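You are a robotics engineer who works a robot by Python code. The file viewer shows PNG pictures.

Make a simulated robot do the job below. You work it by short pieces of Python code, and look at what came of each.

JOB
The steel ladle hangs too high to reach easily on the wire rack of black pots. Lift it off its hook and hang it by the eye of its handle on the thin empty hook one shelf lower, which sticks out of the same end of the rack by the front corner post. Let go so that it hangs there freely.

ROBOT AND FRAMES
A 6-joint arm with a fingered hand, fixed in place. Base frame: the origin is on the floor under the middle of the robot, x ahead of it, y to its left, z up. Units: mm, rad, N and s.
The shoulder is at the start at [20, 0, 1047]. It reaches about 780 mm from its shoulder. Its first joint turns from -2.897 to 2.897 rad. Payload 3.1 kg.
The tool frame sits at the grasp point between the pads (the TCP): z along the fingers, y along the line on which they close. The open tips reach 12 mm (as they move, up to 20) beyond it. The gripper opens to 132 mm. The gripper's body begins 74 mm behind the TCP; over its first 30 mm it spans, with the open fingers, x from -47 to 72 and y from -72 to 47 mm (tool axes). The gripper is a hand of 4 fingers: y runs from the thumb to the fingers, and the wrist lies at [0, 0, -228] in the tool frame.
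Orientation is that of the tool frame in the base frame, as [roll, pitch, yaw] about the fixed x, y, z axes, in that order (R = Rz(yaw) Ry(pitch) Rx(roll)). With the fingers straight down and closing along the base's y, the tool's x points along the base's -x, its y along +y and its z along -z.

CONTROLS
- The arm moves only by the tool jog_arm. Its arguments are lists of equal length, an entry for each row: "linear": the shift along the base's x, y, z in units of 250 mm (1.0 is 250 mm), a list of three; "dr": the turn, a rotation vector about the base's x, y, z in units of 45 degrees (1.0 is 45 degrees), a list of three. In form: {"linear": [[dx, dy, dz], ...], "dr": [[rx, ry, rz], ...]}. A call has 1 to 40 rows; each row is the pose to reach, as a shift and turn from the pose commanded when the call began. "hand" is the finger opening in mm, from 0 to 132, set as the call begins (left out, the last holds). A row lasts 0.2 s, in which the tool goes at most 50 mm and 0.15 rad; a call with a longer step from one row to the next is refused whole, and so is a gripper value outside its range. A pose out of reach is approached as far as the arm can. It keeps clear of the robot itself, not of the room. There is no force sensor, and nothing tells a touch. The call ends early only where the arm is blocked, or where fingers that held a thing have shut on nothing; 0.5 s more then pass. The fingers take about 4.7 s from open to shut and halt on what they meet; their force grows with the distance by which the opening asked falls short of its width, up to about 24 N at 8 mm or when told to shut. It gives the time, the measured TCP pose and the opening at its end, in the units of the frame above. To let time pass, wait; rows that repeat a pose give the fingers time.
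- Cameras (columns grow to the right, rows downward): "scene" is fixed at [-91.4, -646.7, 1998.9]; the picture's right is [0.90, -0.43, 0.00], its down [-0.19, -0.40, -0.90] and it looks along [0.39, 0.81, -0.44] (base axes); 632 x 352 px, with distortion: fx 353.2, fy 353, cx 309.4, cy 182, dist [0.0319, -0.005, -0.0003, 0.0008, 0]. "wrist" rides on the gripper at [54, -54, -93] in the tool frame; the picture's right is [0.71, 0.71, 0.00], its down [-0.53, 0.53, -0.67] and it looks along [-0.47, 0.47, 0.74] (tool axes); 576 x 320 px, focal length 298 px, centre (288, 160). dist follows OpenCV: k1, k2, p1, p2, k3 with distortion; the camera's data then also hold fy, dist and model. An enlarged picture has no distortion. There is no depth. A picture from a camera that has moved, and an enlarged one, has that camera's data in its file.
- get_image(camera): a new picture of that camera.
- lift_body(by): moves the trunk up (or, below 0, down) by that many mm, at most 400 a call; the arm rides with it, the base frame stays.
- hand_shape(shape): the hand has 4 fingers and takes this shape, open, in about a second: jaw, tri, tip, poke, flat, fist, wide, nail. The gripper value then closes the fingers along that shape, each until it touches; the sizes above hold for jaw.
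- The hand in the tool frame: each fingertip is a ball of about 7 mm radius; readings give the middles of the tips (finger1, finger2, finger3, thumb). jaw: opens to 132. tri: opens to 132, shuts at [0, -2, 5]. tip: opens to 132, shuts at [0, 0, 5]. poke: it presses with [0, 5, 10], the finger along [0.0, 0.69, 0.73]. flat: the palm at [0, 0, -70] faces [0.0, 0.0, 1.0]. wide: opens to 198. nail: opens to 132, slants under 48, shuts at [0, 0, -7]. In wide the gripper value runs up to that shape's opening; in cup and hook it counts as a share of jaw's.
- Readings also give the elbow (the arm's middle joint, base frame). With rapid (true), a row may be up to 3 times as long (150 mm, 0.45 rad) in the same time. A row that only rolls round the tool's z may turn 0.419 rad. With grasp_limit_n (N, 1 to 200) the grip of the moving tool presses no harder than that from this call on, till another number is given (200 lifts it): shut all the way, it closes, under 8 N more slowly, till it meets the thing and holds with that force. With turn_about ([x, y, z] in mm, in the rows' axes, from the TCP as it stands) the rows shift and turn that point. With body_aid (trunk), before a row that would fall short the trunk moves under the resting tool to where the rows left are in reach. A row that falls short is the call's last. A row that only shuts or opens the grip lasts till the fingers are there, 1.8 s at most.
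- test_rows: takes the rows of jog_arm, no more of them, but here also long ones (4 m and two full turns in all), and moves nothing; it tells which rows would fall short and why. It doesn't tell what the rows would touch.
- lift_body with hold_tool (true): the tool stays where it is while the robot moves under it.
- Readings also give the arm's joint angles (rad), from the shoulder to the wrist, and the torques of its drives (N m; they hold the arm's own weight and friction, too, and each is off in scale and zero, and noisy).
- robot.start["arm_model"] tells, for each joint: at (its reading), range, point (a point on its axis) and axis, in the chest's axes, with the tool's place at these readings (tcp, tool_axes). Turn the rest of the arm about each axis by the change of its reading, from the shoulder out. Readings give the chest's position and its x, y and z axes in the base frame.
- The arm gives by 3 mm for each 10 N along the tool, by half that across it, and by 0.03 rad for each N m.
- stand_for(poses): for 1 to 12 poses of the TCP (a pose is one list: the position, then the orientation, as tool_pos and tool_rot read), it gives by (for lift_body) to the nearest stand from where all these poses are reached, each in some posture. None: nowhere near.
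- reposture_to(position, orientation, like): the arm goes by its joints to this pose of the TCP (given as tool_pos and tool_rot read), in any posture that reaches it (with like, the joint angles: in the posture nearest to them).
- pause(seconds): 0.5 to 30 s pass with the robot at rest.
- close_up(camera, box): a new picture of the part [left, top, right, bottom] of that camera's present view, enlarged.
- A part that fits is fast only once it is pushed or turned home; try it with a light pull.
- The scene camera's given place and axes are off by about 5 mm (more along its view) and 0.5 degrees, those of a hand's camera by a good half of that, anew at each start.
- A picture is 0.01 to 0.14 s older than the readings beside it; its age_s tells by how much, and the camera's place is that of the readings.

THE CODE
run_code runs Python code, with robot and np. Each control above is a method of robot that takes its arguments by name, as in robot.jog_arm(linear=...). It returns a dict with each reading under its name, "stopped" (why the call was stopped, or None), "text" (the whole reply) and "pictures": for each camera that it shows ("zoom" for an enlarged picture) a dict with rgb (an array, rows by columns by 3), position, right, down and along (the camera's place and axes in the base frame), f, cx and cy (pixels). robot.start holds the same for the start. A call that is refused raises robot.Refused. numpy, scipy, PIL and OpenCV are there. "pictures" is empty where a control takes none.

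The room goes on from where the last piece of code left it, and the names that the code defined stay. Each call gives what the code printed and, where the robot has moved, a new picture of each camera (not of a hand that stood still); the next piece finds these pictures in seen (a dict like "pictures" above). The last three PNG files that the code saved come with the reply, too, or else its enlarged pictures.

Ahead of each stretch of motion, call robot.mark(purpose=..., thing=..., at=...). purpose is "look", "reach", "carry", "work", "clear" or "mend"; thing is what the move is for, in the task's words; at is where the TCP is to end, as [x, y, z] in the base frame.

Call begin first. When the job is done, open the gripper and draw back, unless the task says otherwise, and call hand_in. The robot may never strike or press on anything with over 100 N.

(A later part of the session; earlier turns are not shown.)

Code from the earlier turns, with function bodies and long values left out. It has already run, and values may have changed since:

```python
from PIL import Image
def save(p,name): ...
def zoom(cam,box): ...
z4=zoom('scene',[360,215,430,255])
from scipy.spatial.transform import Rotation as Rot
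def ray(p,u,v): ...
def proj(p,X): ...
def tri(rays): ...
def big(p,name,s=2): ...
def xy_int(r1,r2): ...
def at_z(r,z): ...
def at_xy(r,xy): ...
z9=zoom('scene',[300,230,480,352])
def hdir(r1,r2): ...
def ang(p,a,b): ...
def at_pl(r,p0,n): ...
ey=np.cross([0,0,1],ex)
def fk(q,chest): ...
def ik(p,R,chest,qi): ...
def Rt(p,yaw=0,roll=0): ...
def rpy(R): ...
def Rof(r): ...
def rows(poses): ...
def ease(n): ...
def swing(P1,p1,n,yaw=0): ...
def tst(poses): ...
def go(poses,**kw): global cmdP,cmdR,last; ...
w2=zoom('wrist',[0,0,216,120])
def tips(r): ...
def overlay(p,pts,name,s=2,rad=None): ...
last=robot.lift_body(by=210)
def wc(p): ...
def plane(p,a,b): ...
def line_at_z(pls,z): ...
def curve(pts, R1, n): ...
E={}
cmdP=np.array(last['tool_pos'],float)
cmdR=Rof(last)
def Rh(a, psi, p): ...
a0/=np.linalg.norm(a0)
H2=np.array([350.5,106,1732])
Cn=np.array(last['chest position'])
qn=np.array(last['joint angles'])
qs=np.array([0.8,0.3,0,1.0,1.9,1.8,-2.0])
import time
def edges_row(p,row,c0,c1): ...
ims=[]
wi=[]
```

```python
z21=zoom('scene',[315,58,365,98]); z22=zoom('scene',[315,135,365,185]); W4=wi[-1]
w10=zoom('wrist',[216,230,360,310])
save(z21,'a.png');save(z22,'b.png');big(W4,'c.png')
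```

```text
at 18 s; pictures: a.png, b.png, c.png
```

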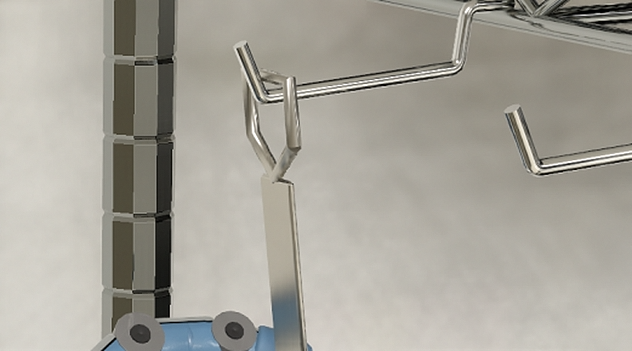

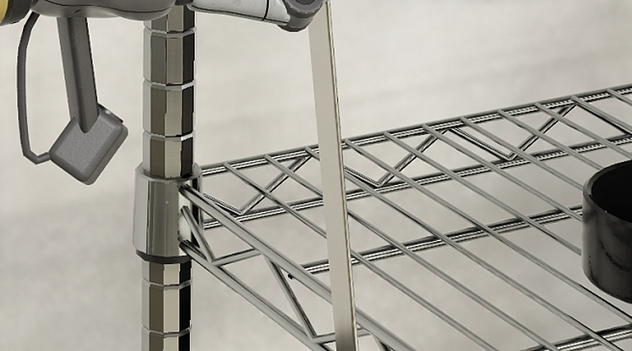

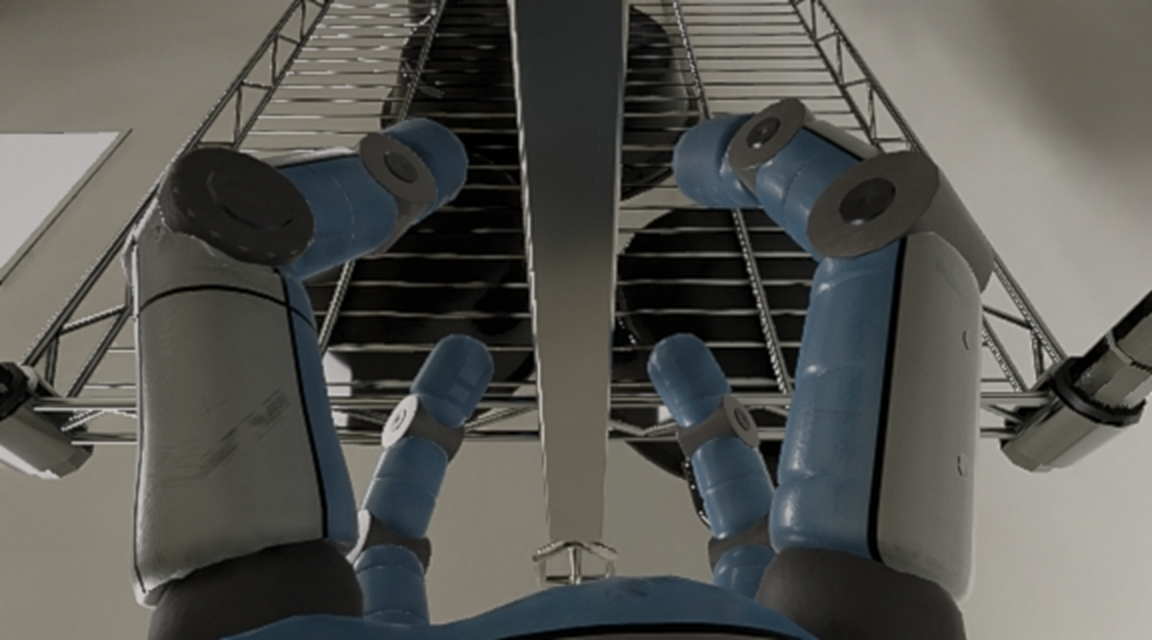

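```python
cen=[plane(wc(W4),(569/2,0),(575/2,265)),plane(z21,(278,195),(287,330)),plane(z22,(320,40),(346,340))]
Ht=line_at_z(cen[:2],1840);Hb=line_at_z(cen[::2],1700);a0=(Ht-Hb)/np.linalg.norm(Ht-Hb);print(Ht,Hb,a0)
def Hz(z): return Hb+a0*(z-Hb[2])/a0[2]
R2=Rh(a0,82,18);H2=Hz(1734);G2=H2-6*R2[:,2];print(H2,G2)
Rs=Rh(a0,0,0); dR0=Rot.from_matrix(cmdR@Rs.T).as_rotvec(); print(np.degrees(dR0))
Hs=Hz(1769); off0=cmdR.T@(Hs-cmdP); print(off0)
path=[]
for s in ease(16):
    R=Rot.from_rotvec(dR0*(1-s)).as_matrix()@Rh(a0,82*s,18*s)
    k=min(1,s*2.5); off=off0*(1-k)+np.array([0,0,6.])*k
    path.append((Hs+(H2-Hs)*s-R@off,R))
q=qn
for p,R in path[1::2]:
    q,e=ik(p,R,Cn,q); pts=fk(q,Cn)[2]; print(p.round(0),q,round(e,1),pts[3].round(0),pts[5].round(0))
t=tst(path+[(G2+[0,0,10],R2),(G2+[-15,0,20],R2),(G2+[-50,0,22],R2)]);print(t)
if t.startswith('every') and abs(H2[0]-350)<4 and abs(H2[1]-106)<3:
    robot.mark(purpose='mend',thing='steel ladle',at=G2.tolist())
    go(path); r4=last
```

```text
[ 337.298  106.074 1840.   ] [ 355.926  106.028 1700.   ] [-0.132  0.     0.991]
[ 351.402  106.039 1734.   ] [ 350.983  100.371 1732.076]
[0.214 0.418 0.01 ]
[ 0.863  1.695 -7.099]
[ 352.  105. 1767.] [-0.638 -0.291  0.     1.138 -0.824  0.741 -0.207] 0.0 [ -17.  -28. 1530.] [ 128.   80. 1734.]
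[ 349.  105. 1763.] [-0.364 -0.368  0.     1.257 -0.164  0.51  -0.689] 0.0 [ -42.  -24. 1525.] [ 134.   43. 1722.]
[ 345.  104. 1757.] [ 0.026 -0.384  0.     1.342  1.013  0.624 -1.636] 0.0 [ -51.    2. 1524.] [ 151.   -4. 1708.]
[ 345.  102. 1750.] [ 0.291 -0.294  0.     1.345  1.542  0.995 -1.985] 0.0 [ -25.   13. 1530.] [ 184.  -49. 1693.]
[ 347.  101. 1744.] [ 0.38  -0.138  0.     1.263  1.754  1.289 -2.075] 0.0 [  17.    1. 1534.] [ 230.  -84. 1681.]
[ 349.  101. 1738.] [ 0.387  0.031  0.     1.125  1.867  1.492 -2.073] 0.0 [  60.  -16. 1531.] [ 276. -104. 1670.]
[ 350.  100. 1734.] [ 0.367  0.177  0.     0.972  1.942  1.614 -2.03 ] 0.0 [  97.  -29. 1522.] [ 314. -113. 1663.]
[ 351.  100. 1732.] [ 0.35   0.265  0.     0.866  1.984  1.668 -1.989] 0.0 [ 119.  -36. 1514.] [ 335. -115. 1659.]
every row is in reach
t: 22.3
tool_pos: [351.8, 100.2, 1731.4]
tool_rot: [1.055, 0.85, 2.661]
finger_gap: 58.9
shape: jaw
fingertips: [[36.8, 0.0, 5.0], [0.0, 35.9, 5.9], [-35.6, -0.2, 4.9], [-0.4, -35.4, 6.0]]
joint angles: [0.353, 0.264, 0.0, 0.866, 1.99, 1.665, -1.984]
joint torques: [0.28, -6.93, -0.17, -2.72, 0.65, -0.43, 0.01]
elbow: [116.4, -39.2, 1511.8]
joints allow a turn about the tool's z of: [4.887, -1.047]
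trunk travel left (down, up): [-381.0, 4.0]
chest position: [2.2, 0.2, 1256.0]
chest axes: [[1.0, 0.0, -0.0009], [0.0, 1.0, -0.0005], [0.0009, 0.0005, 1.0]]
stopped None err [ 0.817 -0.171 -0.676] [ 0.315  0.297 -0.134]
at 22 s; pictures: scene, wrist
```

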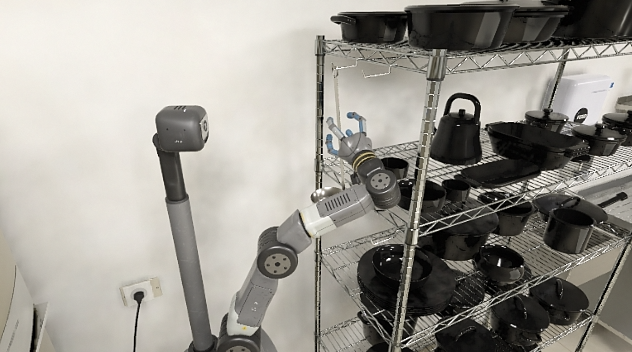

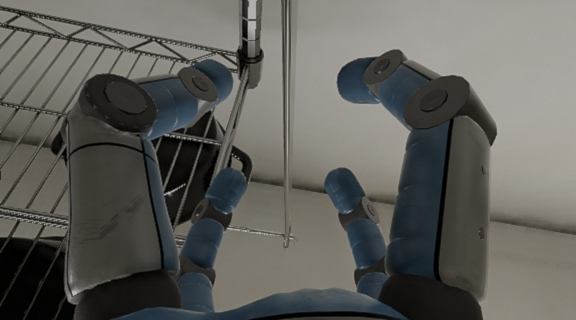

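```python
W5=seen['wrist']
w11=zoom('wrist',[180,40,396,215]); w12=zoom('wrist',[240,205,336,260]); z23=zoom('scene',[305,100,385,160])
overlay(wc(w11),np.vstack([tips(r4),Hz(1710),Hz(1734),Hz(1760)]),'a.png',rad=7)
overlay(wc(w12),np.vstack([E['tip'],E['bend'],Hz(1853),Hz(1878)]),'b.png',rad=2)
overlay(z23,np.vstack([tips(r4),H2]),'c.png',rad=7)
print(tips(r4),tips(r4).mean(0),H2)
```

```text
[[ 330.632  116.142 1705.38 ]
 [ 323.244  100.907 1753.931]
 [ 373.156   93.984 1759.626]
 [ 381.062  110.521 1713.33 ]] [ 352.023  105.388 1733.067] [ 351.402  106.039 1734.   ]
at 22 s; pictures: a.png, b.png, c.png
```

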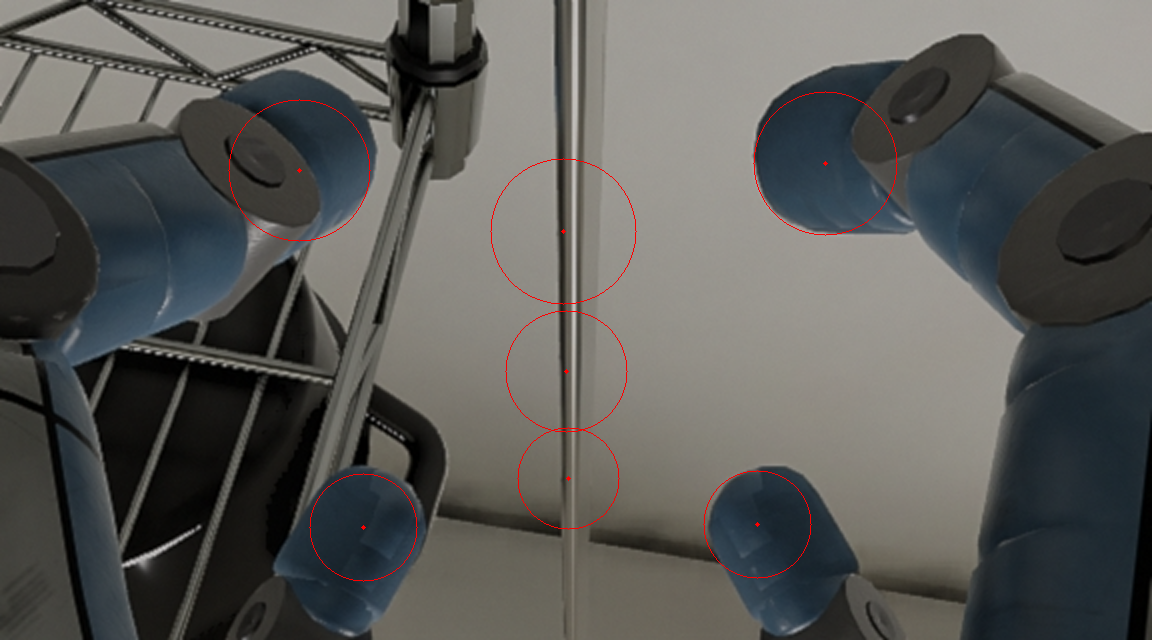

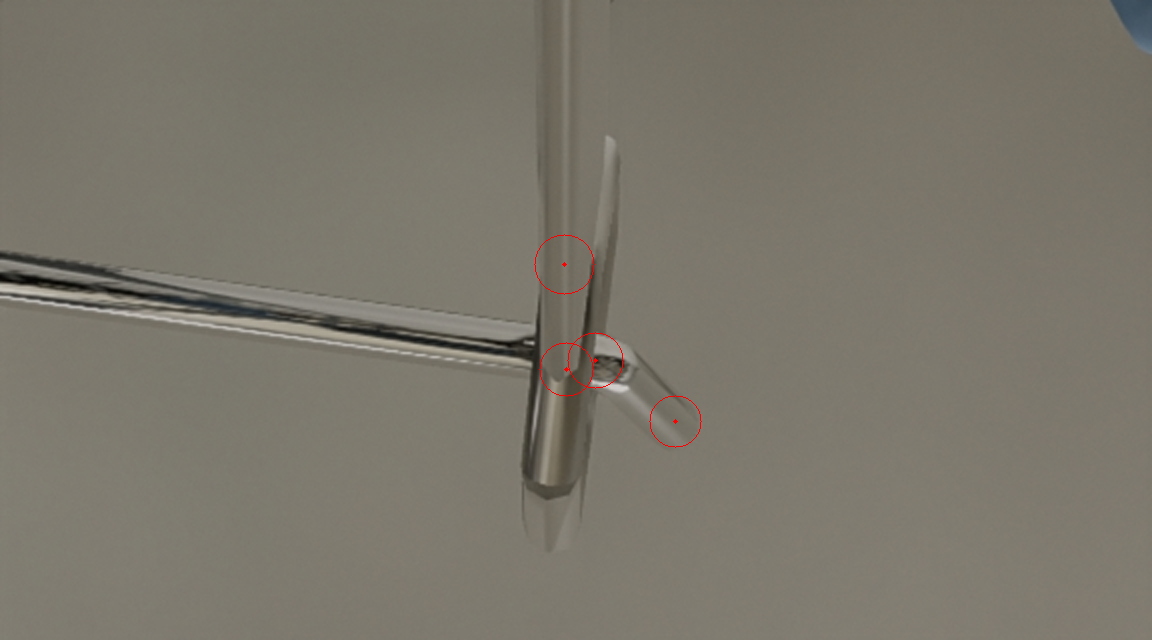

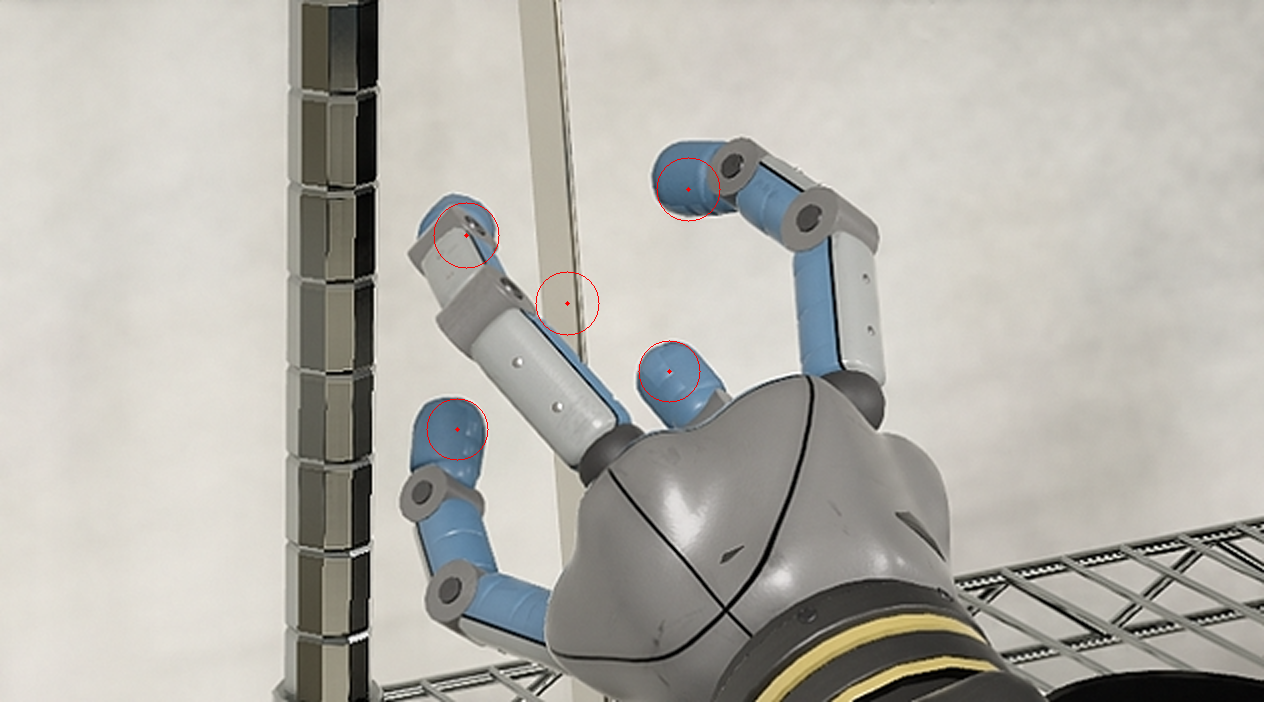

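```python
G3=G2+[-1.2,0.3,0]
robot.mark(purpose='reach',thing='steel ladle',at=G3.tolist())
go([(G3,R2)],hand=0,grasp_limit_n=20); r5=last
w11=zoom('wrist',[180,60,396,190]); w12=zoom('wrist',[240,205,336,260]); z23=zoom('scene',[295,55,395,150])
big(w11,'a.png');save(w12,'b.png');big(z23,'c.png')
```

```text
t: 23.0
tool_pos: [348.8, 100.4, 1732.5]
tool_rot: [1.053, 0.854, 2.661]
finger_gap: 42.9
shape: jaw
fingertips: [[29.6, 0.4, 5.0], [0.1, 29.1, 6.5], [-30.2, -0.2, 4.8], [0.3, -26.9, 5.6]]
joint angles: [0.353, 0.251, 0.0, 0.883, 1.99, 1.667, -1.99]
joint torques: [0.15, -6.42, -0.1, -3.03, 0.65, -0.42, 0.03]
elbow: [117.2, -35.8, 1514.6]
joints allow a turn about the tool's z of: [4.887, -0.873]
trunk travel left (down, up): [-381.0, 4.0]
chest position: [2.1, 0.2, 1256.0]
chest axes: [[1.0, 0.0, -0.0008], [0.0, 1.0, -0.0006], [0.0008, 0.0006, 1.0]]
stopped None err [-0.983 -0.271  0.424] [ 0.276  0.059 -0.047]
at 23 s; pictures: scene, wrist, a.png, b.png, c.png
```

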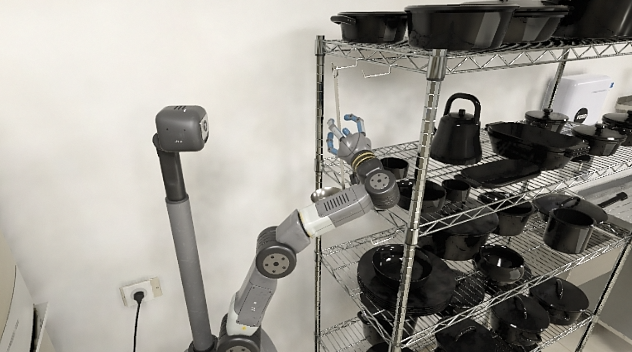

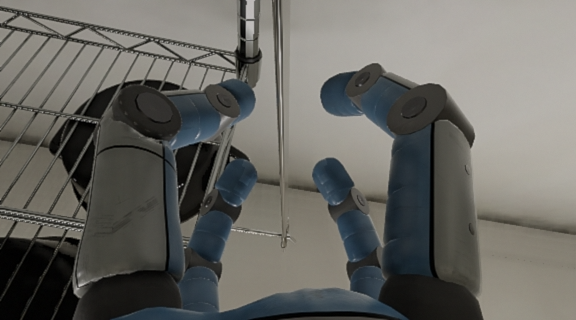

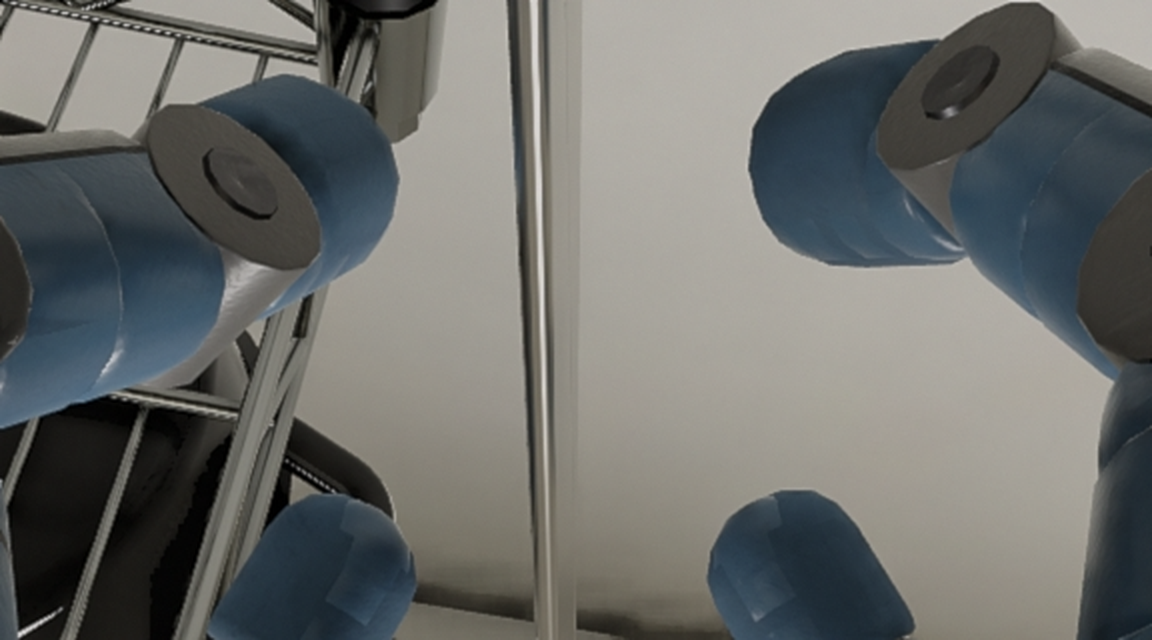

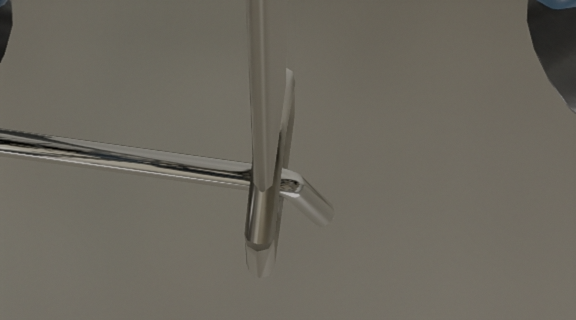

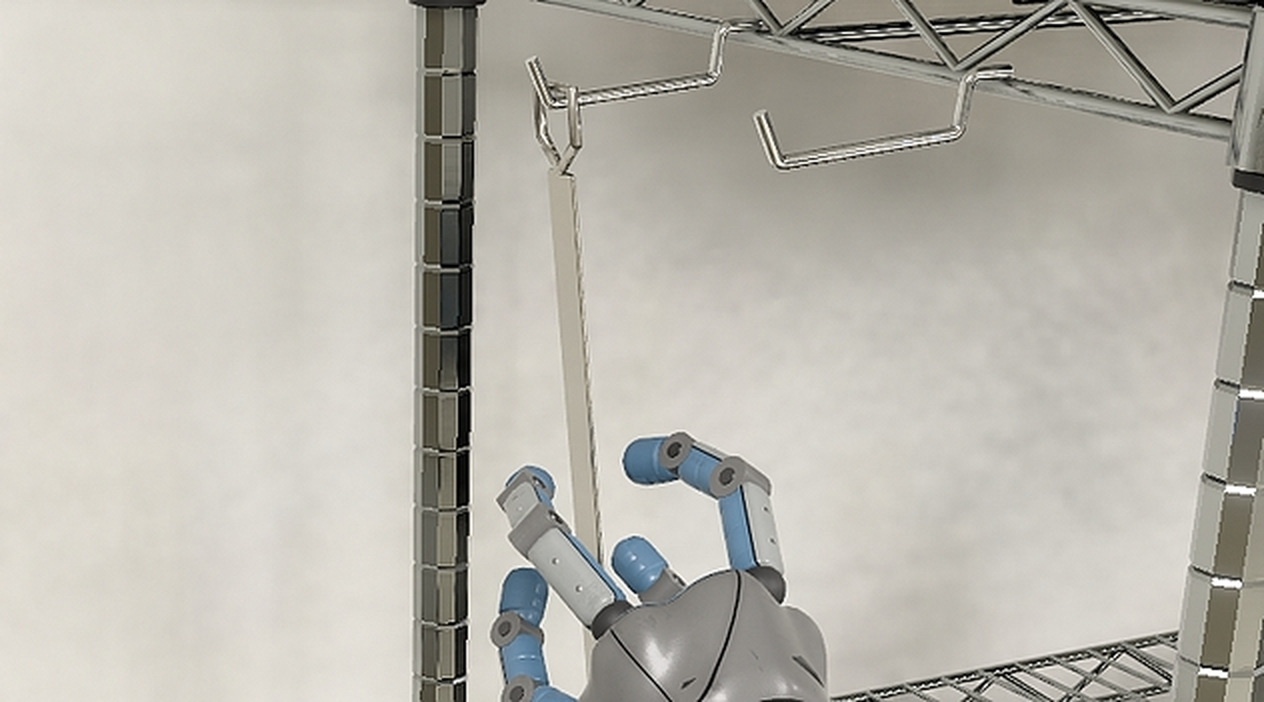

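```python
last=robot.pause(seconds=1.0); print(last['text']); r5=last
w11=zoom('wrist',[180,60,396,190]); w12=zoom('wrist',[240,205,336,260]); z23=zoom('scene',[295,55,395,150])
big(w11,'a.png');save(w12,'b.png');big(z23,'c.png')
```

```text
t: 25.1
tool_pos: [348.6, 100.4, 1732.7]
tool_rot: [1.052, 0.854, 2.659]
finger_gap: 0.0
shape: jaw
fingertips: [[7.8, 0.4, 3.1], [0.1, 8.7, 4.9], [-7.1, -0.3, 5.2], [0.2, -4.9, 6.6]]
joint angles: [0.353, 0.251, 0.0, 0.881, 1.99, 1.667, -1.99]
joint torques: [0.24, -6.07, -0.15, -2.72, 0.53, -0.41, 0.02]
elbow: [117.2, -35.8, 1514.6]
trunk travel left (down, up): [-381.0, 4.0]
chest position: [2.0, 0.2, 1256.0]
chest axes: [[1.0, 0.0, -0.0007], [0.0, 1.0, -0.0005], [0.0007, 0.0005, 1.0]]
at 25 s; pictures: scene, wrist, a.png, b.png, c.png
```

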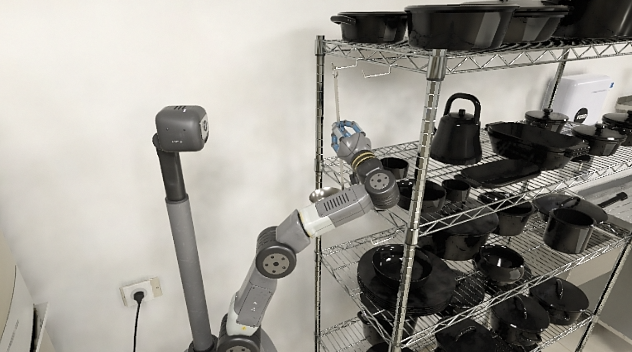

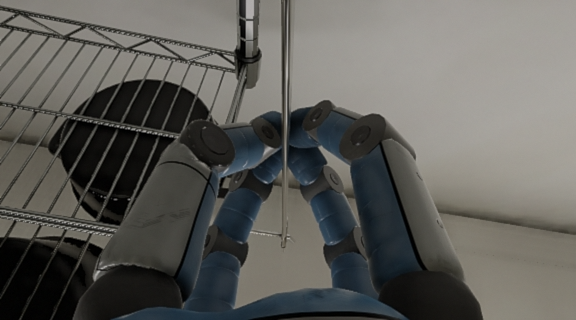

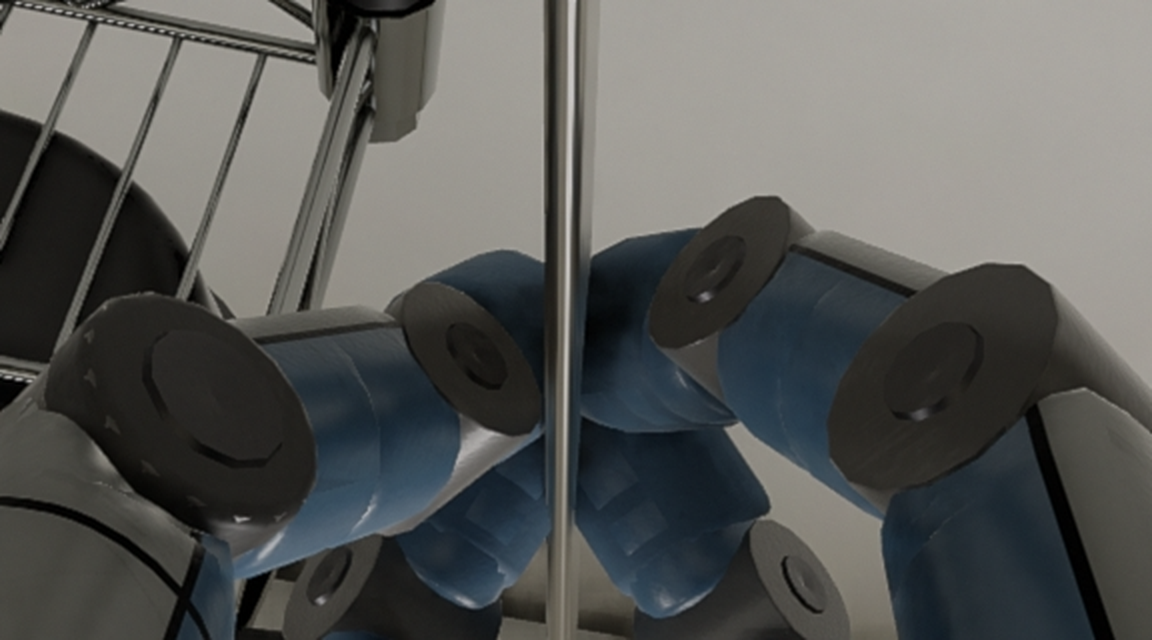

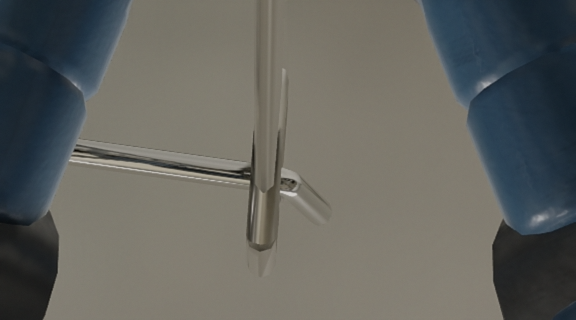

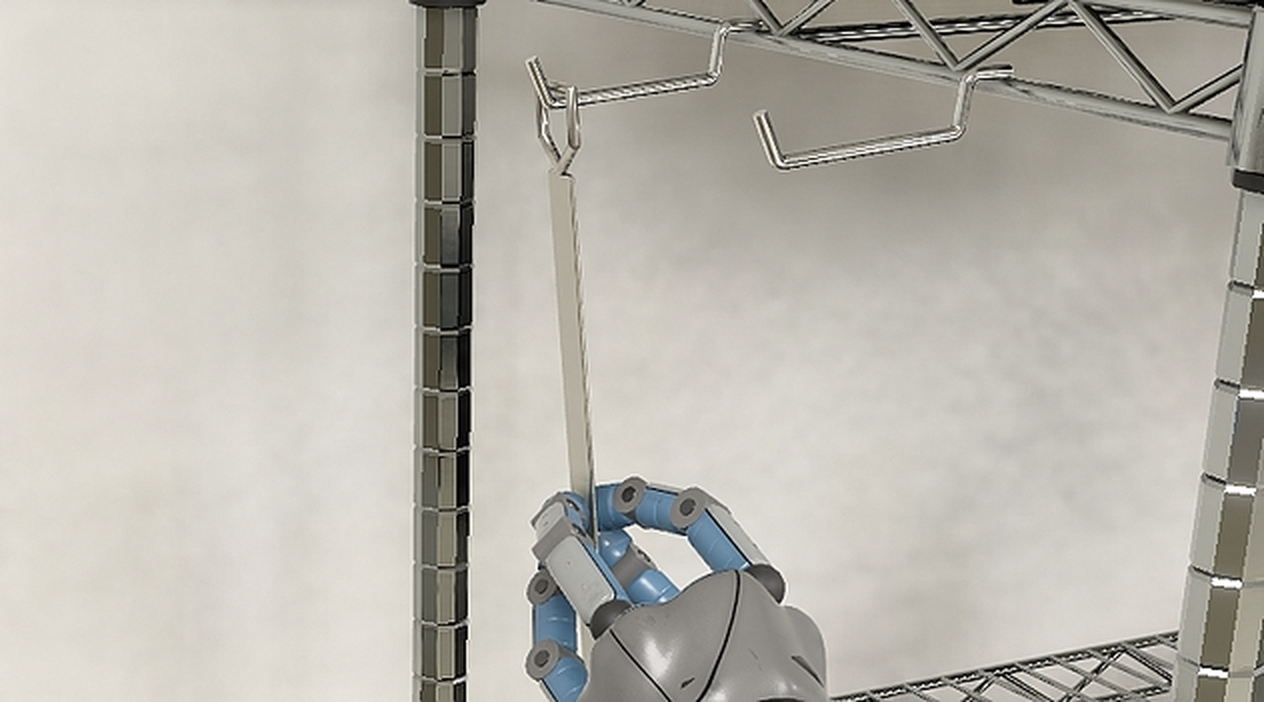

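```python
w12a=w12
P=cmdP+[0,0,9]
robot.mark(purpose='carry',thing='steel ladle',at=P.tolist())
go(curve([P],cmdR,3)); r6=last
w11=zoom('wrist',[180,60,396,190]); w12=zoom('wrist',[240,205,336,260]); z24=zoom('scene',[322,52,372,82])
save(w11,'a.png');save(w12,'b.png');save(z24,'c.png')
```

```text
t: 26.2
tool_pos: [350.0, 99.9, 1741.5]
tool_rot: [1.054, 0.854, 2.661]
finger_gap: 0.0
shape: jaw
fingertips: [[7.8, 0.4, 3.1], [0.1, 8.7, 4.9], [-6.2, 0.2, 4.7], [0.2, -4.9, 6.6]]
joint angles: [0.353, 0.291, 0.0, 0.782, 1.993, 1.642, -1.934]
joint torques: [0.31, -7.41, -0.16, -2.78, 1.03, -0.68, -0.01]
elbow: [120.4, -34.6, 1509.8]
joints allow a turn about the tool's z of: [4.887, -1.047]
trunk travel left (down, up): [-381.0, 4.0]
chest position: [2.4, 0.2, 1256.0]
chest axes: [[1.0, 0.0, -0.001], [0.0, 1.0, -0.0006], [0.001, 0.0006, 1.0]]
stopped None err [ 0.217 -0.771  0.424] [ 0.243  0.076 -0.091]
at 26 s; pictures: scene, wrist, a.png, b.png, c.png
```

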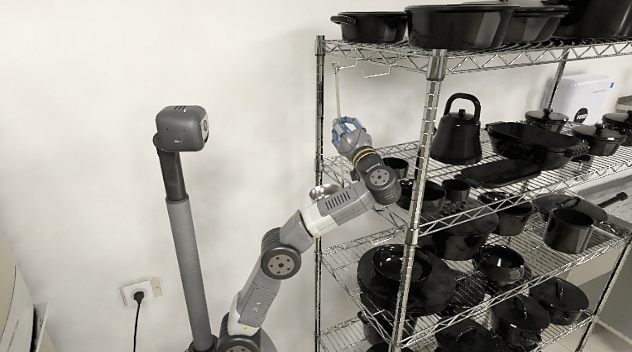

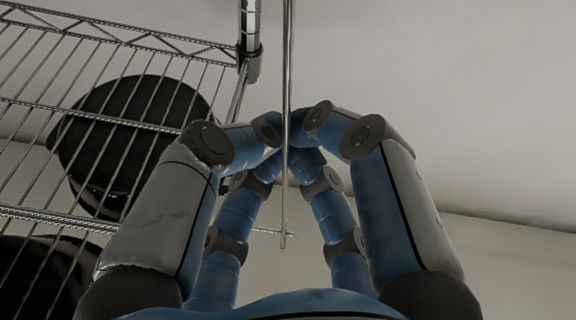

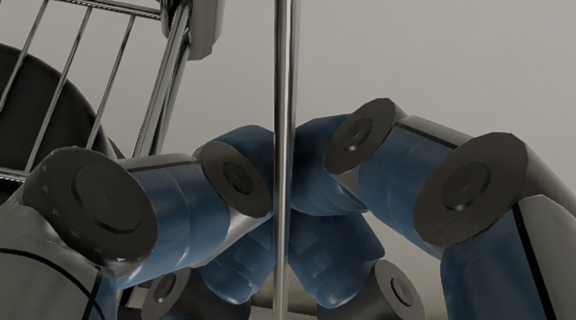

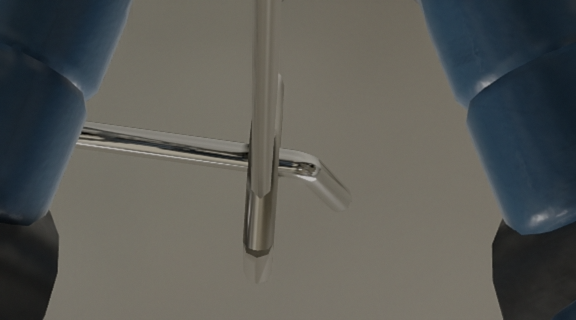

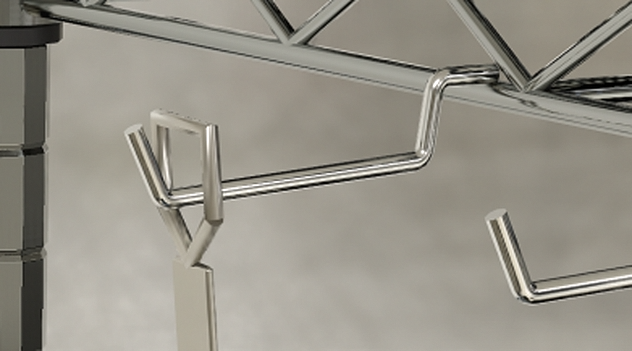

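```python
def RY(psi): return Rot.from_euler('z',psi-82,degrees=True).as_matrix()@R2
eye={}
for n,a,b in [('topN',(256,272),(211,127)),('midN',(260,243),(212,218))]:
    eye[n],e=tri([ray(wc(w12),*a),ray(z24,*b)]); print(n,eye[n],e)
kn=tri([ray(wc(w2),377,106),ray(z4,315,190)])[0];print(kn)
LT=at_pl(ray(z4,110,221),kn,ey);LB=at_pl(ray(z4,131,258),kn,ey);print(LT,LB,LT-E['tip'])
for pz in (1235,1260,1285): print('plate edge',[at_z(ray(z9,*q),pz).round(0) for q in[(224,110),(226,140),(240,175),(275,210)]])
Cn=np.array(last['chest position']); qn=np.array(last['joint angles'])
for P,psi in [((280,-106,1392),58),((280,-106,1392),62),((280,-106,1392),65),((320,-106,1392),65),((320,-106,1392),68),((360,-106,1370),65),((360,-106,1370),68),((345,-135,1360),65)]:
    for dz in(-315,-330):
        q,e=ik(np.array(P,float),RY(psi),Cn+[0,0,dz],qs); pts=fk(q,Cn+[0,0,dz])[2]; print(P,psi,dz,q,round(e,1),pts[3].round(0),pts[5].round(0))
```

```text
topN [ 333.362   93.521 1888.575] [0.54, 0.54]
midN [ 334.582   93.605 1871.356] [0.32, 0.32]
[ 394.199  -99.688 1513.13 ]
[ 325.854 -101.191 1523.448] [ 333.968 -101.013 1509.004] [   3.111 -207.254 -364.005]
plate edge [array([ 449.,  119., 1235.]), array([ 424.,   75., 1235.]), array([ 408.,   23., 1235.]), array([ 412.,  -33., 1235.])]
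plate edge [array([ 431.,   94., 1260.]), array([ 407.,   52., 1260.]), array([ 392.,    1., 1260.]), array([ 396.,  -53., 1260.])]
plate edge [array([ 414.,   69., 1285.]), array([ 390.,   28., 1285.]), array([ 375.,  -20., 1285.]), array([ 380.,  -73., 1285.])]
(280, -106, 1392) 58 -315 [ 1.085  0.197  0.     1.063  2.106  1.989 -1.968] 0.0 [  62.  -78. 1205.] [ 178. -296. 1319.]
(280, -106, 1392) 58 -330 [ 1.085  0.233  0.     0.952  2.133  1.949 -1.899] 0.0 [  67.  -86. 1186.] [ 178. -296. 1319.]
(280, -106, 1392) 62 -315 [ 1.058  0.256  0.     0.978  2.138  2.007 -1.921] 1.4 [  72.  -90. 1199.] [ 192. -302. 1320.]
(280, -106, 1392) 62 -330 [ 1.059  0.296  0.     0.862  2.169  1.968 -1.849] 0.0 [  77.  -99. 1180.] [ 191. -303. 1319.]
(280, -106, 1392) 65 -315 [ 1.035  0.312  0.     0.885  2.167  2.007 -1.871] 4.9 [  81. -101. 1193.] [ 203. -307. 1323.]
(280, -106, 1392) 65 -330 [ 1.039  0.346  0.     0.785  2.199  1.978 -1.808] 0.0 [  85. -108. 1174.] [ 202. -307. 1319.]
(320, -106, 1392) 65 -315 [ 0.948  0.425  0.     0.725  2.136  1.92  -1.875] 0.0 [ 106. -118. 1178.] [ 242. -307. 1319.]
(320, -106, 1392) 65 -330 [ 0.948  0.51   0.     0.516  2.17   1.851 -1.765] 0.0 [ 117. -133. 1150.] [ 242. -307. 1319.]
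(320, -106, 1392) 68 -315 [ 0.931  0.495  0.     0.609  2.172  1.921 -1.815] 0.0 [ 117. -129. 1167.] [ 252. -311. 1319.]
(320, -106, 1392) 68 -330 [ 0.932  0.656  0.     0.245  2.222  1.798 -1.643] 1.0 [ 138. -157. 1124.] [ 252. -310. 1318.]
(360, -106, 1370) 65 -315 [ 0.867  0.51   0.     0.679  2.08   1.875 -1.95 ] 0.0 [ 128. -125. 1165.] [ 282. -307. 1297.]
(360, -106, 1370) 65 -330 [ 0.867  0.604  0.     0.448  2.113  1.806 -1.827] 0.0 [ 141. -141. 1134.] [ 282. -307. 1297.]
(360, -106, 1370) 68 -315 [ 0.853  0.597  0.     0.527  2.119  1.873 -1.873] 0.0 [ 142. -138. 1150.] [ 292. -311. 1297.]
(360, -106, 1370) 68 -330 [ 0.854  0.717  0.     0.245  2.157  1.775 -1.73 ] 3.0 [ 157. -156. 1112.] [ 290. -309. 1294.]
(345, -135, 1360) 65 -315 [ 0.94   0.575  0.     0.61   2.121  1.931 -1.91 ] 0.0 [ 127. -144. 1154.] [ 267. -336. 1287.]
(345, -135, 1360) 65 -330 [ 0.94   0.735  0.     0.245  2.175  1.818 -1.73 ] 0.4 [ 145. -170. 1108.] [ 267. -336. 1287.]
at 26 s; pictures: none, as the robot has not moved
```

```python
P0c=cmdP.copy()
path=[(P0c+d,R2) for d in [(-3,0,1),(-7.5,0,3.5),(-13,0,8),(-20,0,12),(-29,0,14)]]
PE=np.array([285,-106,1711.])
C=[path[-1][0],P0c+[-70,0,18],np.array([285,20,1735.]),PE]
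n=16
for i in range(1,n+1):
    s=i/n; s=s+0.75*s*s*(1-s); c=list(C)
    while len(c)>1: c=[a*(1-s)+b*s for a,b in zip(c[:-1],c[1:])]
    k=(P0c[1]-c[0][1])/(P0c[1]-PE[1])
    path.append((c[0],RY(82-20*k)))
print(np.array([p for p,R in path]).round(0))
t=tst(path);print(t)
if t.startswith('every'):
    robot.mark(purpose='carry',thing='steel ladle',at=PE.tolist())
    go(path); r7=last
    w13=zoom('wrist',[240,205,336,260]); z25=zoom('scene',[280,60,480,280])
```

```text
[[ 347.  101. 1742.]
 [ 342.  101. 1745.]
 [ 337.  101. 1749.]
 [ 330.  101. 1753.]
 [ 321.  101. 1755.]
 [ 313.  100. 1756.]
 [ 307.   96. 1755.]
 [ 301.   90. 1754.]
 [ 296.   82. 1752.]
 [ 292.   70. 1750.]
 [ 289.   57. 1746.]
 [ 287.   41. 1743.]
 [ 286.   23. 1738.]
 [ 285.    4. 1734.]
 [ 285.  -16. 1730.]
 [ 285.  -36. 1725.]
 [ 285.  -54. 1721.]
 [ 285.  -71. 1718.]
 [ 285.  -86. 1715.]
 [ 285.  -98. 1713.]
 [ 285. -106. 1711.]]
every row is in reach
t: 31.6
tool_pos: [285.4, -102.1, 1711.0]
tool_rot: [1.05, 0.852, 2.313]
finger_gap: 1.3
shape: jaw
fingertips: [[7.4, 0.2, 4.6], [0.1, 8.7, 4.9], [-6.2, 0.2, 4.7], [-0.1, -4.5, 5.4]]
joint angles: [1.042, 0.274, 0.0, 0.944, 2.143, 1.984, -1.909]
joint torques: [0.13, -7.12, -0.15, -2.88, 0.84, -0.71, 0.03]
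elbow: [75.5, -90.0, 1511.1]
joints allow a turn about the tool's z of: [4.887, -1.047]
trunk travel left (down, up): [-381.0, 4.0]
chest position: [1.4, 0.8, 1255.4]
chest axes: [[1.0, 0.0, -0.0007], [0.0, 1.0, -0.0001], [0.0007, 0.0001, 1.0]]
stopped None err [0.4 3.9 0. ] [ 0.441 -0.045  0.143]
at 32 s; pictures: scene, wrist, 109_zoom.png, 110_zoom.png
```

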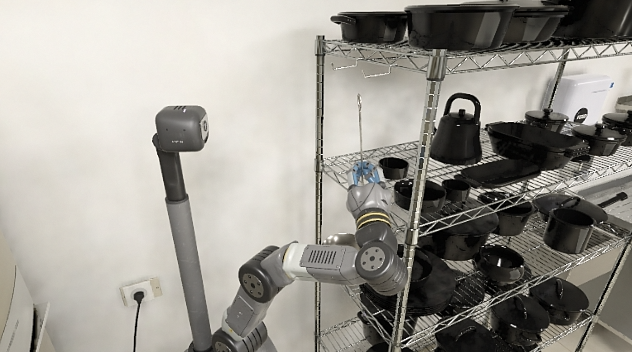

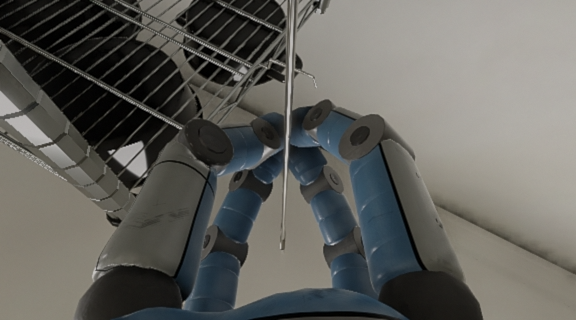

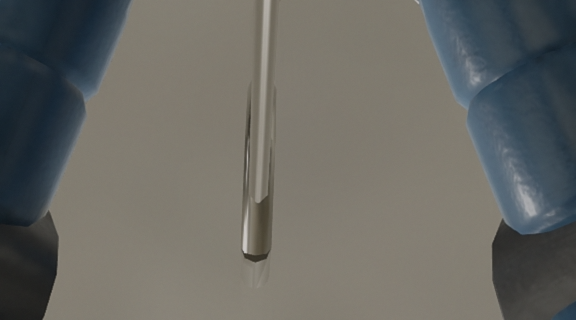

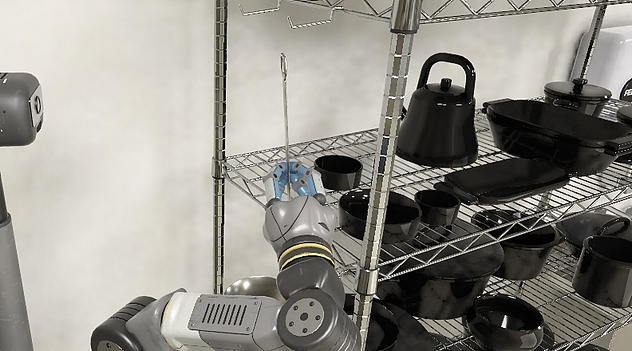

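```python
robot.mark(purpose='carry',thing='steel ladle',at=(cmdP+[0,0,-323]).tolist())
last=robot.lift_body(by=-323); print(last['text']); r8=last
cmdP=cmdP+[0,0,-323]
w14=zoom('wrist',[180,170,342,260]); z26=zoom('scene',[345,220,405,260]); z27=zoom('scene',[300,230,460,352])
big(w14,'a.png');big(z26,'b.png');save(z27,'c.png')
```

```text
t: 36.0
tool_pos: [285.5, -104.5, 1386.6]
tool_rot: [1.05, 0.852, 2.313]
finger_gap: 1.2
shape: jaw
fingertips: [[7.4, 0.2, 4.6], [0.1, 8.7, 4.9], [-6.2, 0.2, 4.7], [-0.1, -4.5, 5.4]]
joint angles: [1.042, 0.276, 0.0, 0.941, 2.145, 1.984, -1.908]
joint torques: [0.08, -7.16, -0.17, -2.85, 0.78, -0.6, 0.01]
elbow: [71.2, -89.5, 1186.6]
trunk travel left (down, up): [-58.0, 327.0]
chest position: [1.1, -0.4, 932.9]
chest axes: [[1.0, 0.0, -0.0007], [0.0, 1.0, -0.0001], [0.0007, 0.0001, 1.0]]
at 36 s; pictures: scene, wrist, a.png, b.png, c.png
```

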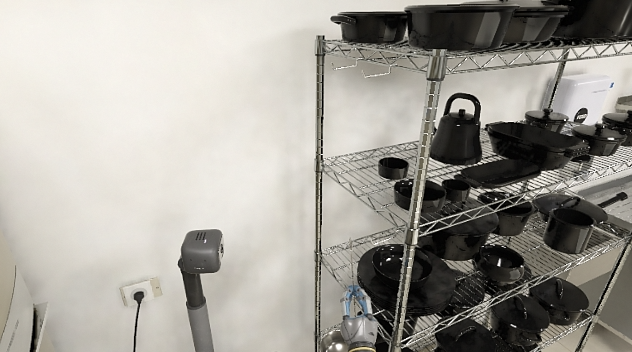

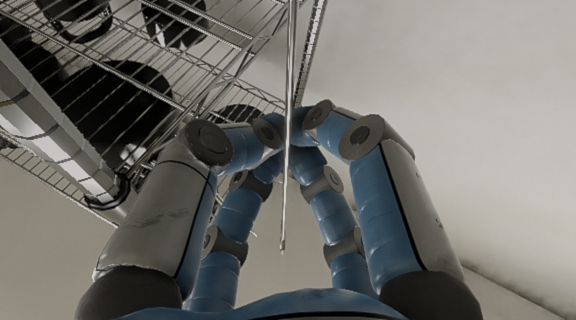

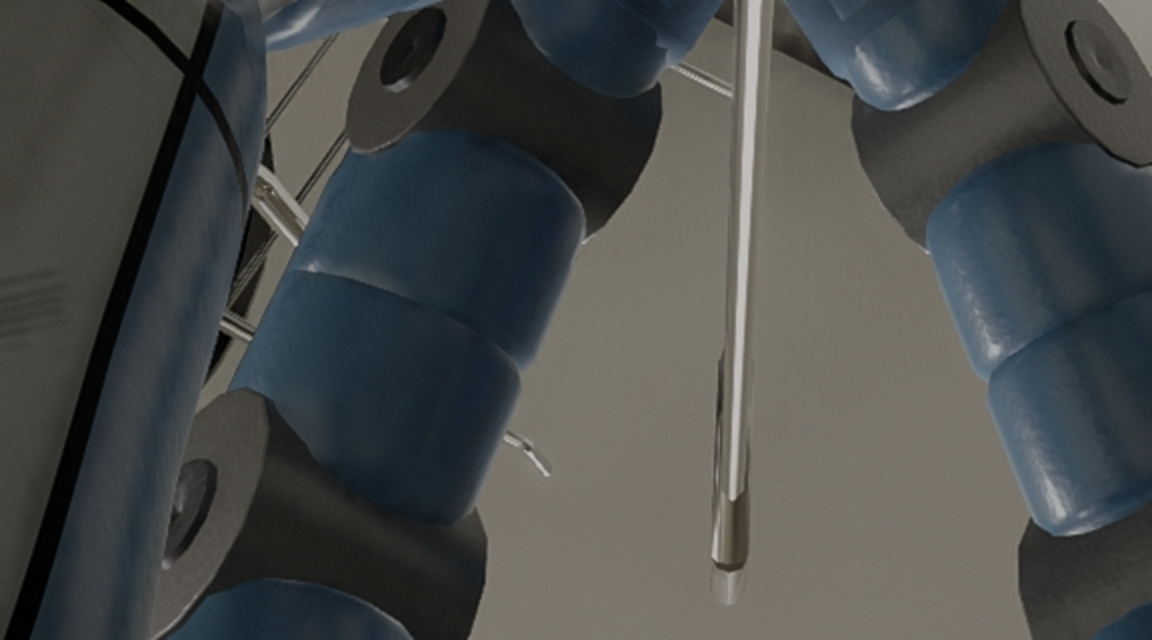

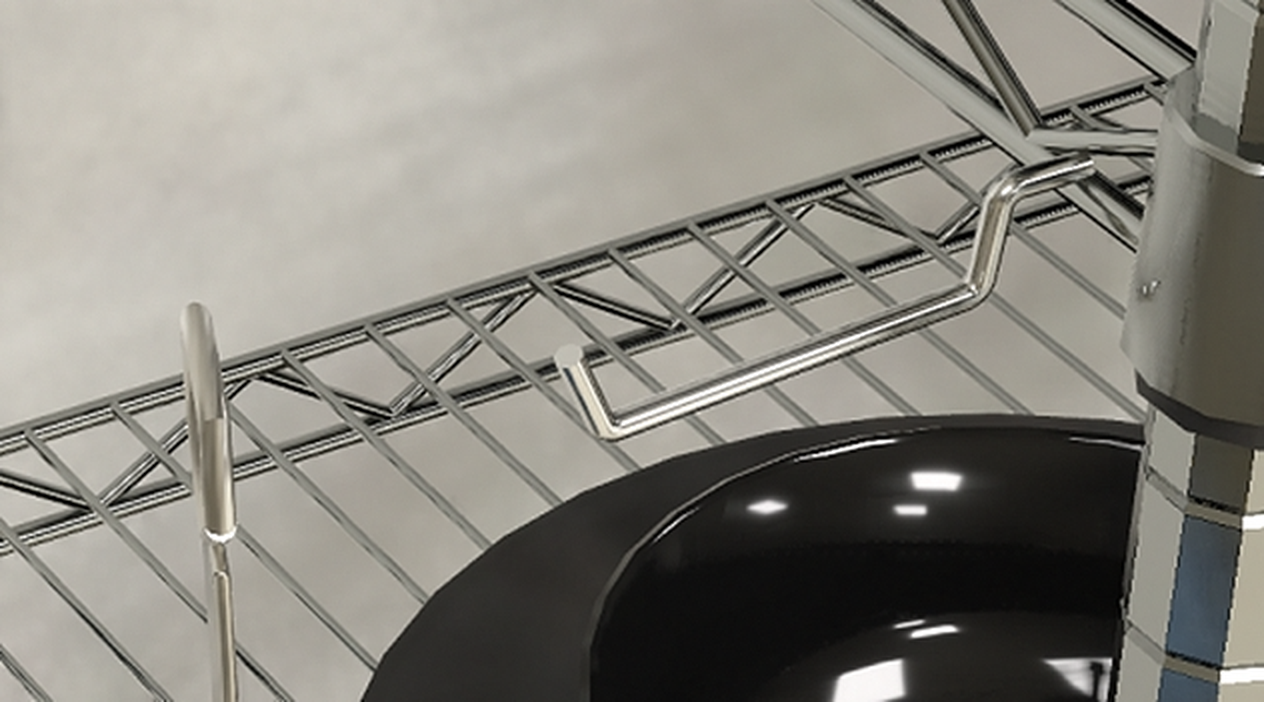

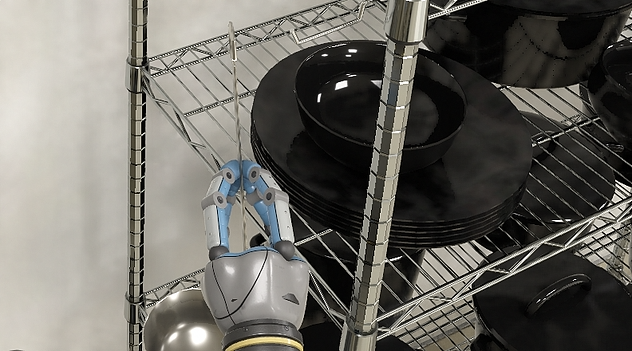

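```python
print(proj(wc(w14),np.array([LT,LB]))*2)
print('bend',tri([ray(wc(w14),262/2,185/2),ray(z26,610/2,426/2)]),LB)
# near mid corner of eye; near top corner
mN=tri([ray(wc(w14),730/2,553/2),ray(z26,220/2,526/2)]);print('midN',mN)
tN=tri([ray(wc(w14),727/2,590/2),ray(z26,213/2,415/2)]);print('topN',tN)
Rr=Rof(r8);Pr=np.array(r8['tool_pos'])
for nm,X in (('midN',mN[0]),('topN',tN[0])): print(nm,Rr.T@(X-Pr), Rof(r6).T@(eye[nm]-np.array(r6['tool_pos'])))
gp=Pr+Rr@[0,0,5]
lat=Rr@np.array([1,1,0])/2**.5
for it in range(3):
    ax=(tN[0]+(11*wd if it else 0)-gp);ax/=np.linalg.norm(ax); wd=np.cross(lat,ax);wd/=np.linalg.norm(wd)
top=tN[0]+11*wd;print('top',top,ax,wd, proj(z26,np.array([top+11*wd,top,top-11*wd,top-11*wd-17*ax,top-26.5*ax-7*wd]))*2, proj(wc(w14),np.array([top+11*wd-17*ax,top-26.5*ax-7*wd]))*2)
```

```text
[[299.883 274.286]
 [229.479 194.175]]
bend (array([ 332.834,  -99.452, 1508.943]), [1.71, 1.71]) [ 333.968 -101.013 1509.004]
midN (array([ 268.079, -107.197, 1518.325]), [0.87, 0.87])
topN (array([ 266.36 , -106.744, 1535.702]), [0.8, 0.8])
midN [-92.691  88.924  34.105] [-90.831  87.504  35.111]
topN [-104.785  100.303   39.526] [-103.127   98.338   40.534]
top [ 271.263  -96.902 1536.02 ] [-0.109  0.022  0.994] [0.446 0.895 0.029] [[192.078 310.196]
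 [199.289 362.261]
 [206.681 415.629]
 [213.933 522.956]
 [215.205 562.009]] [[723.296 358.906]
 [721.715 492.397]]
at 36 s; pictures: none, as the robot has not moved
```

```python
eyeT=Rr.T@(top-11*ax-Pr)
R3=RY(67)
tgt=np.array([314,-100.4,1524.])
P=tgt-R3@eyeT; print(P)
path=curve([P],R3,7)
t=tst(path+[(P+[12,0,-2],R3),(P+[24,0,-12],R3),(P+[32,0,-20],R3)]);print(t)
for d in ([0,0,0],[12,0,-2],[32,0,-20]): print(ik(P+d,R3,np.array(last['chest position']),qs))
if t.startswith('every'):
    robot.mark(purpose='carry',thing='steel ladle',at=P.tolist())
    go(path); r9=last
    w15=zoom('wrist',[228,205,324,260]); z28=zoom('scene',[355,225,405,257])
    big(w15,'a.png');big(z28,'b.png')
```

```text
[ 327.6   -107.694 1385.563]
every row is in reach
(array([ 0.92 ,  0.535,  0.   ,  0.533,  2.164,  1.88 , -1.798]), np.float64(3.276930429335643e-12))
(array([ 0.896,  0.61 ,  0.   ,  0.405,  2.161,  1.833, -1.765]), np.float64(3.165895753805623e-13))
(array([ 0.858,  0.603,  0.   ,  0.5  ,  2.117,  1.852, -1.86 ]), np.float64(8.434033892873845e-13))
t: 38.0
tool_pos: [327.2, -106.4, 1382.9]
tool_rot: [1.064, 0.85, 2.405]
finger_gap: 0.5
shape: jaw
fingertips: [[7.4, 0.2, 4.6], [0.1, 8.7, 4.9], [-6.2, 0.2, 4.7], [-0.1, -4.5, 5.4]]
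joint angles: [0.923, 0.522, 0.0, 0.557, 2.159, 1.883, -1.805]
joint torques: [0.45, -9.19, -0.11, -2.42, 0.83, -0.71, 0.0]
elbow: [122.7, -131.3, 1155.2]
joints allow a turn about the tool's z of: [4.712, -1.222]
trunk travel left (down, up): [-58.0, 327.0]
chest position: [1.3, -0.5, 932.9]
chest axes: [[1.0, 0.0, -0.0009], [0.0, 1.0, 0.0], [0.0009, 0.0, 1.0]]
stopped None err [-0.4    1.294 -2.663] [ 0.13   0.434 -0.19 ]
at 38 s; pictures: scene, wrist, a.png, b.png
```

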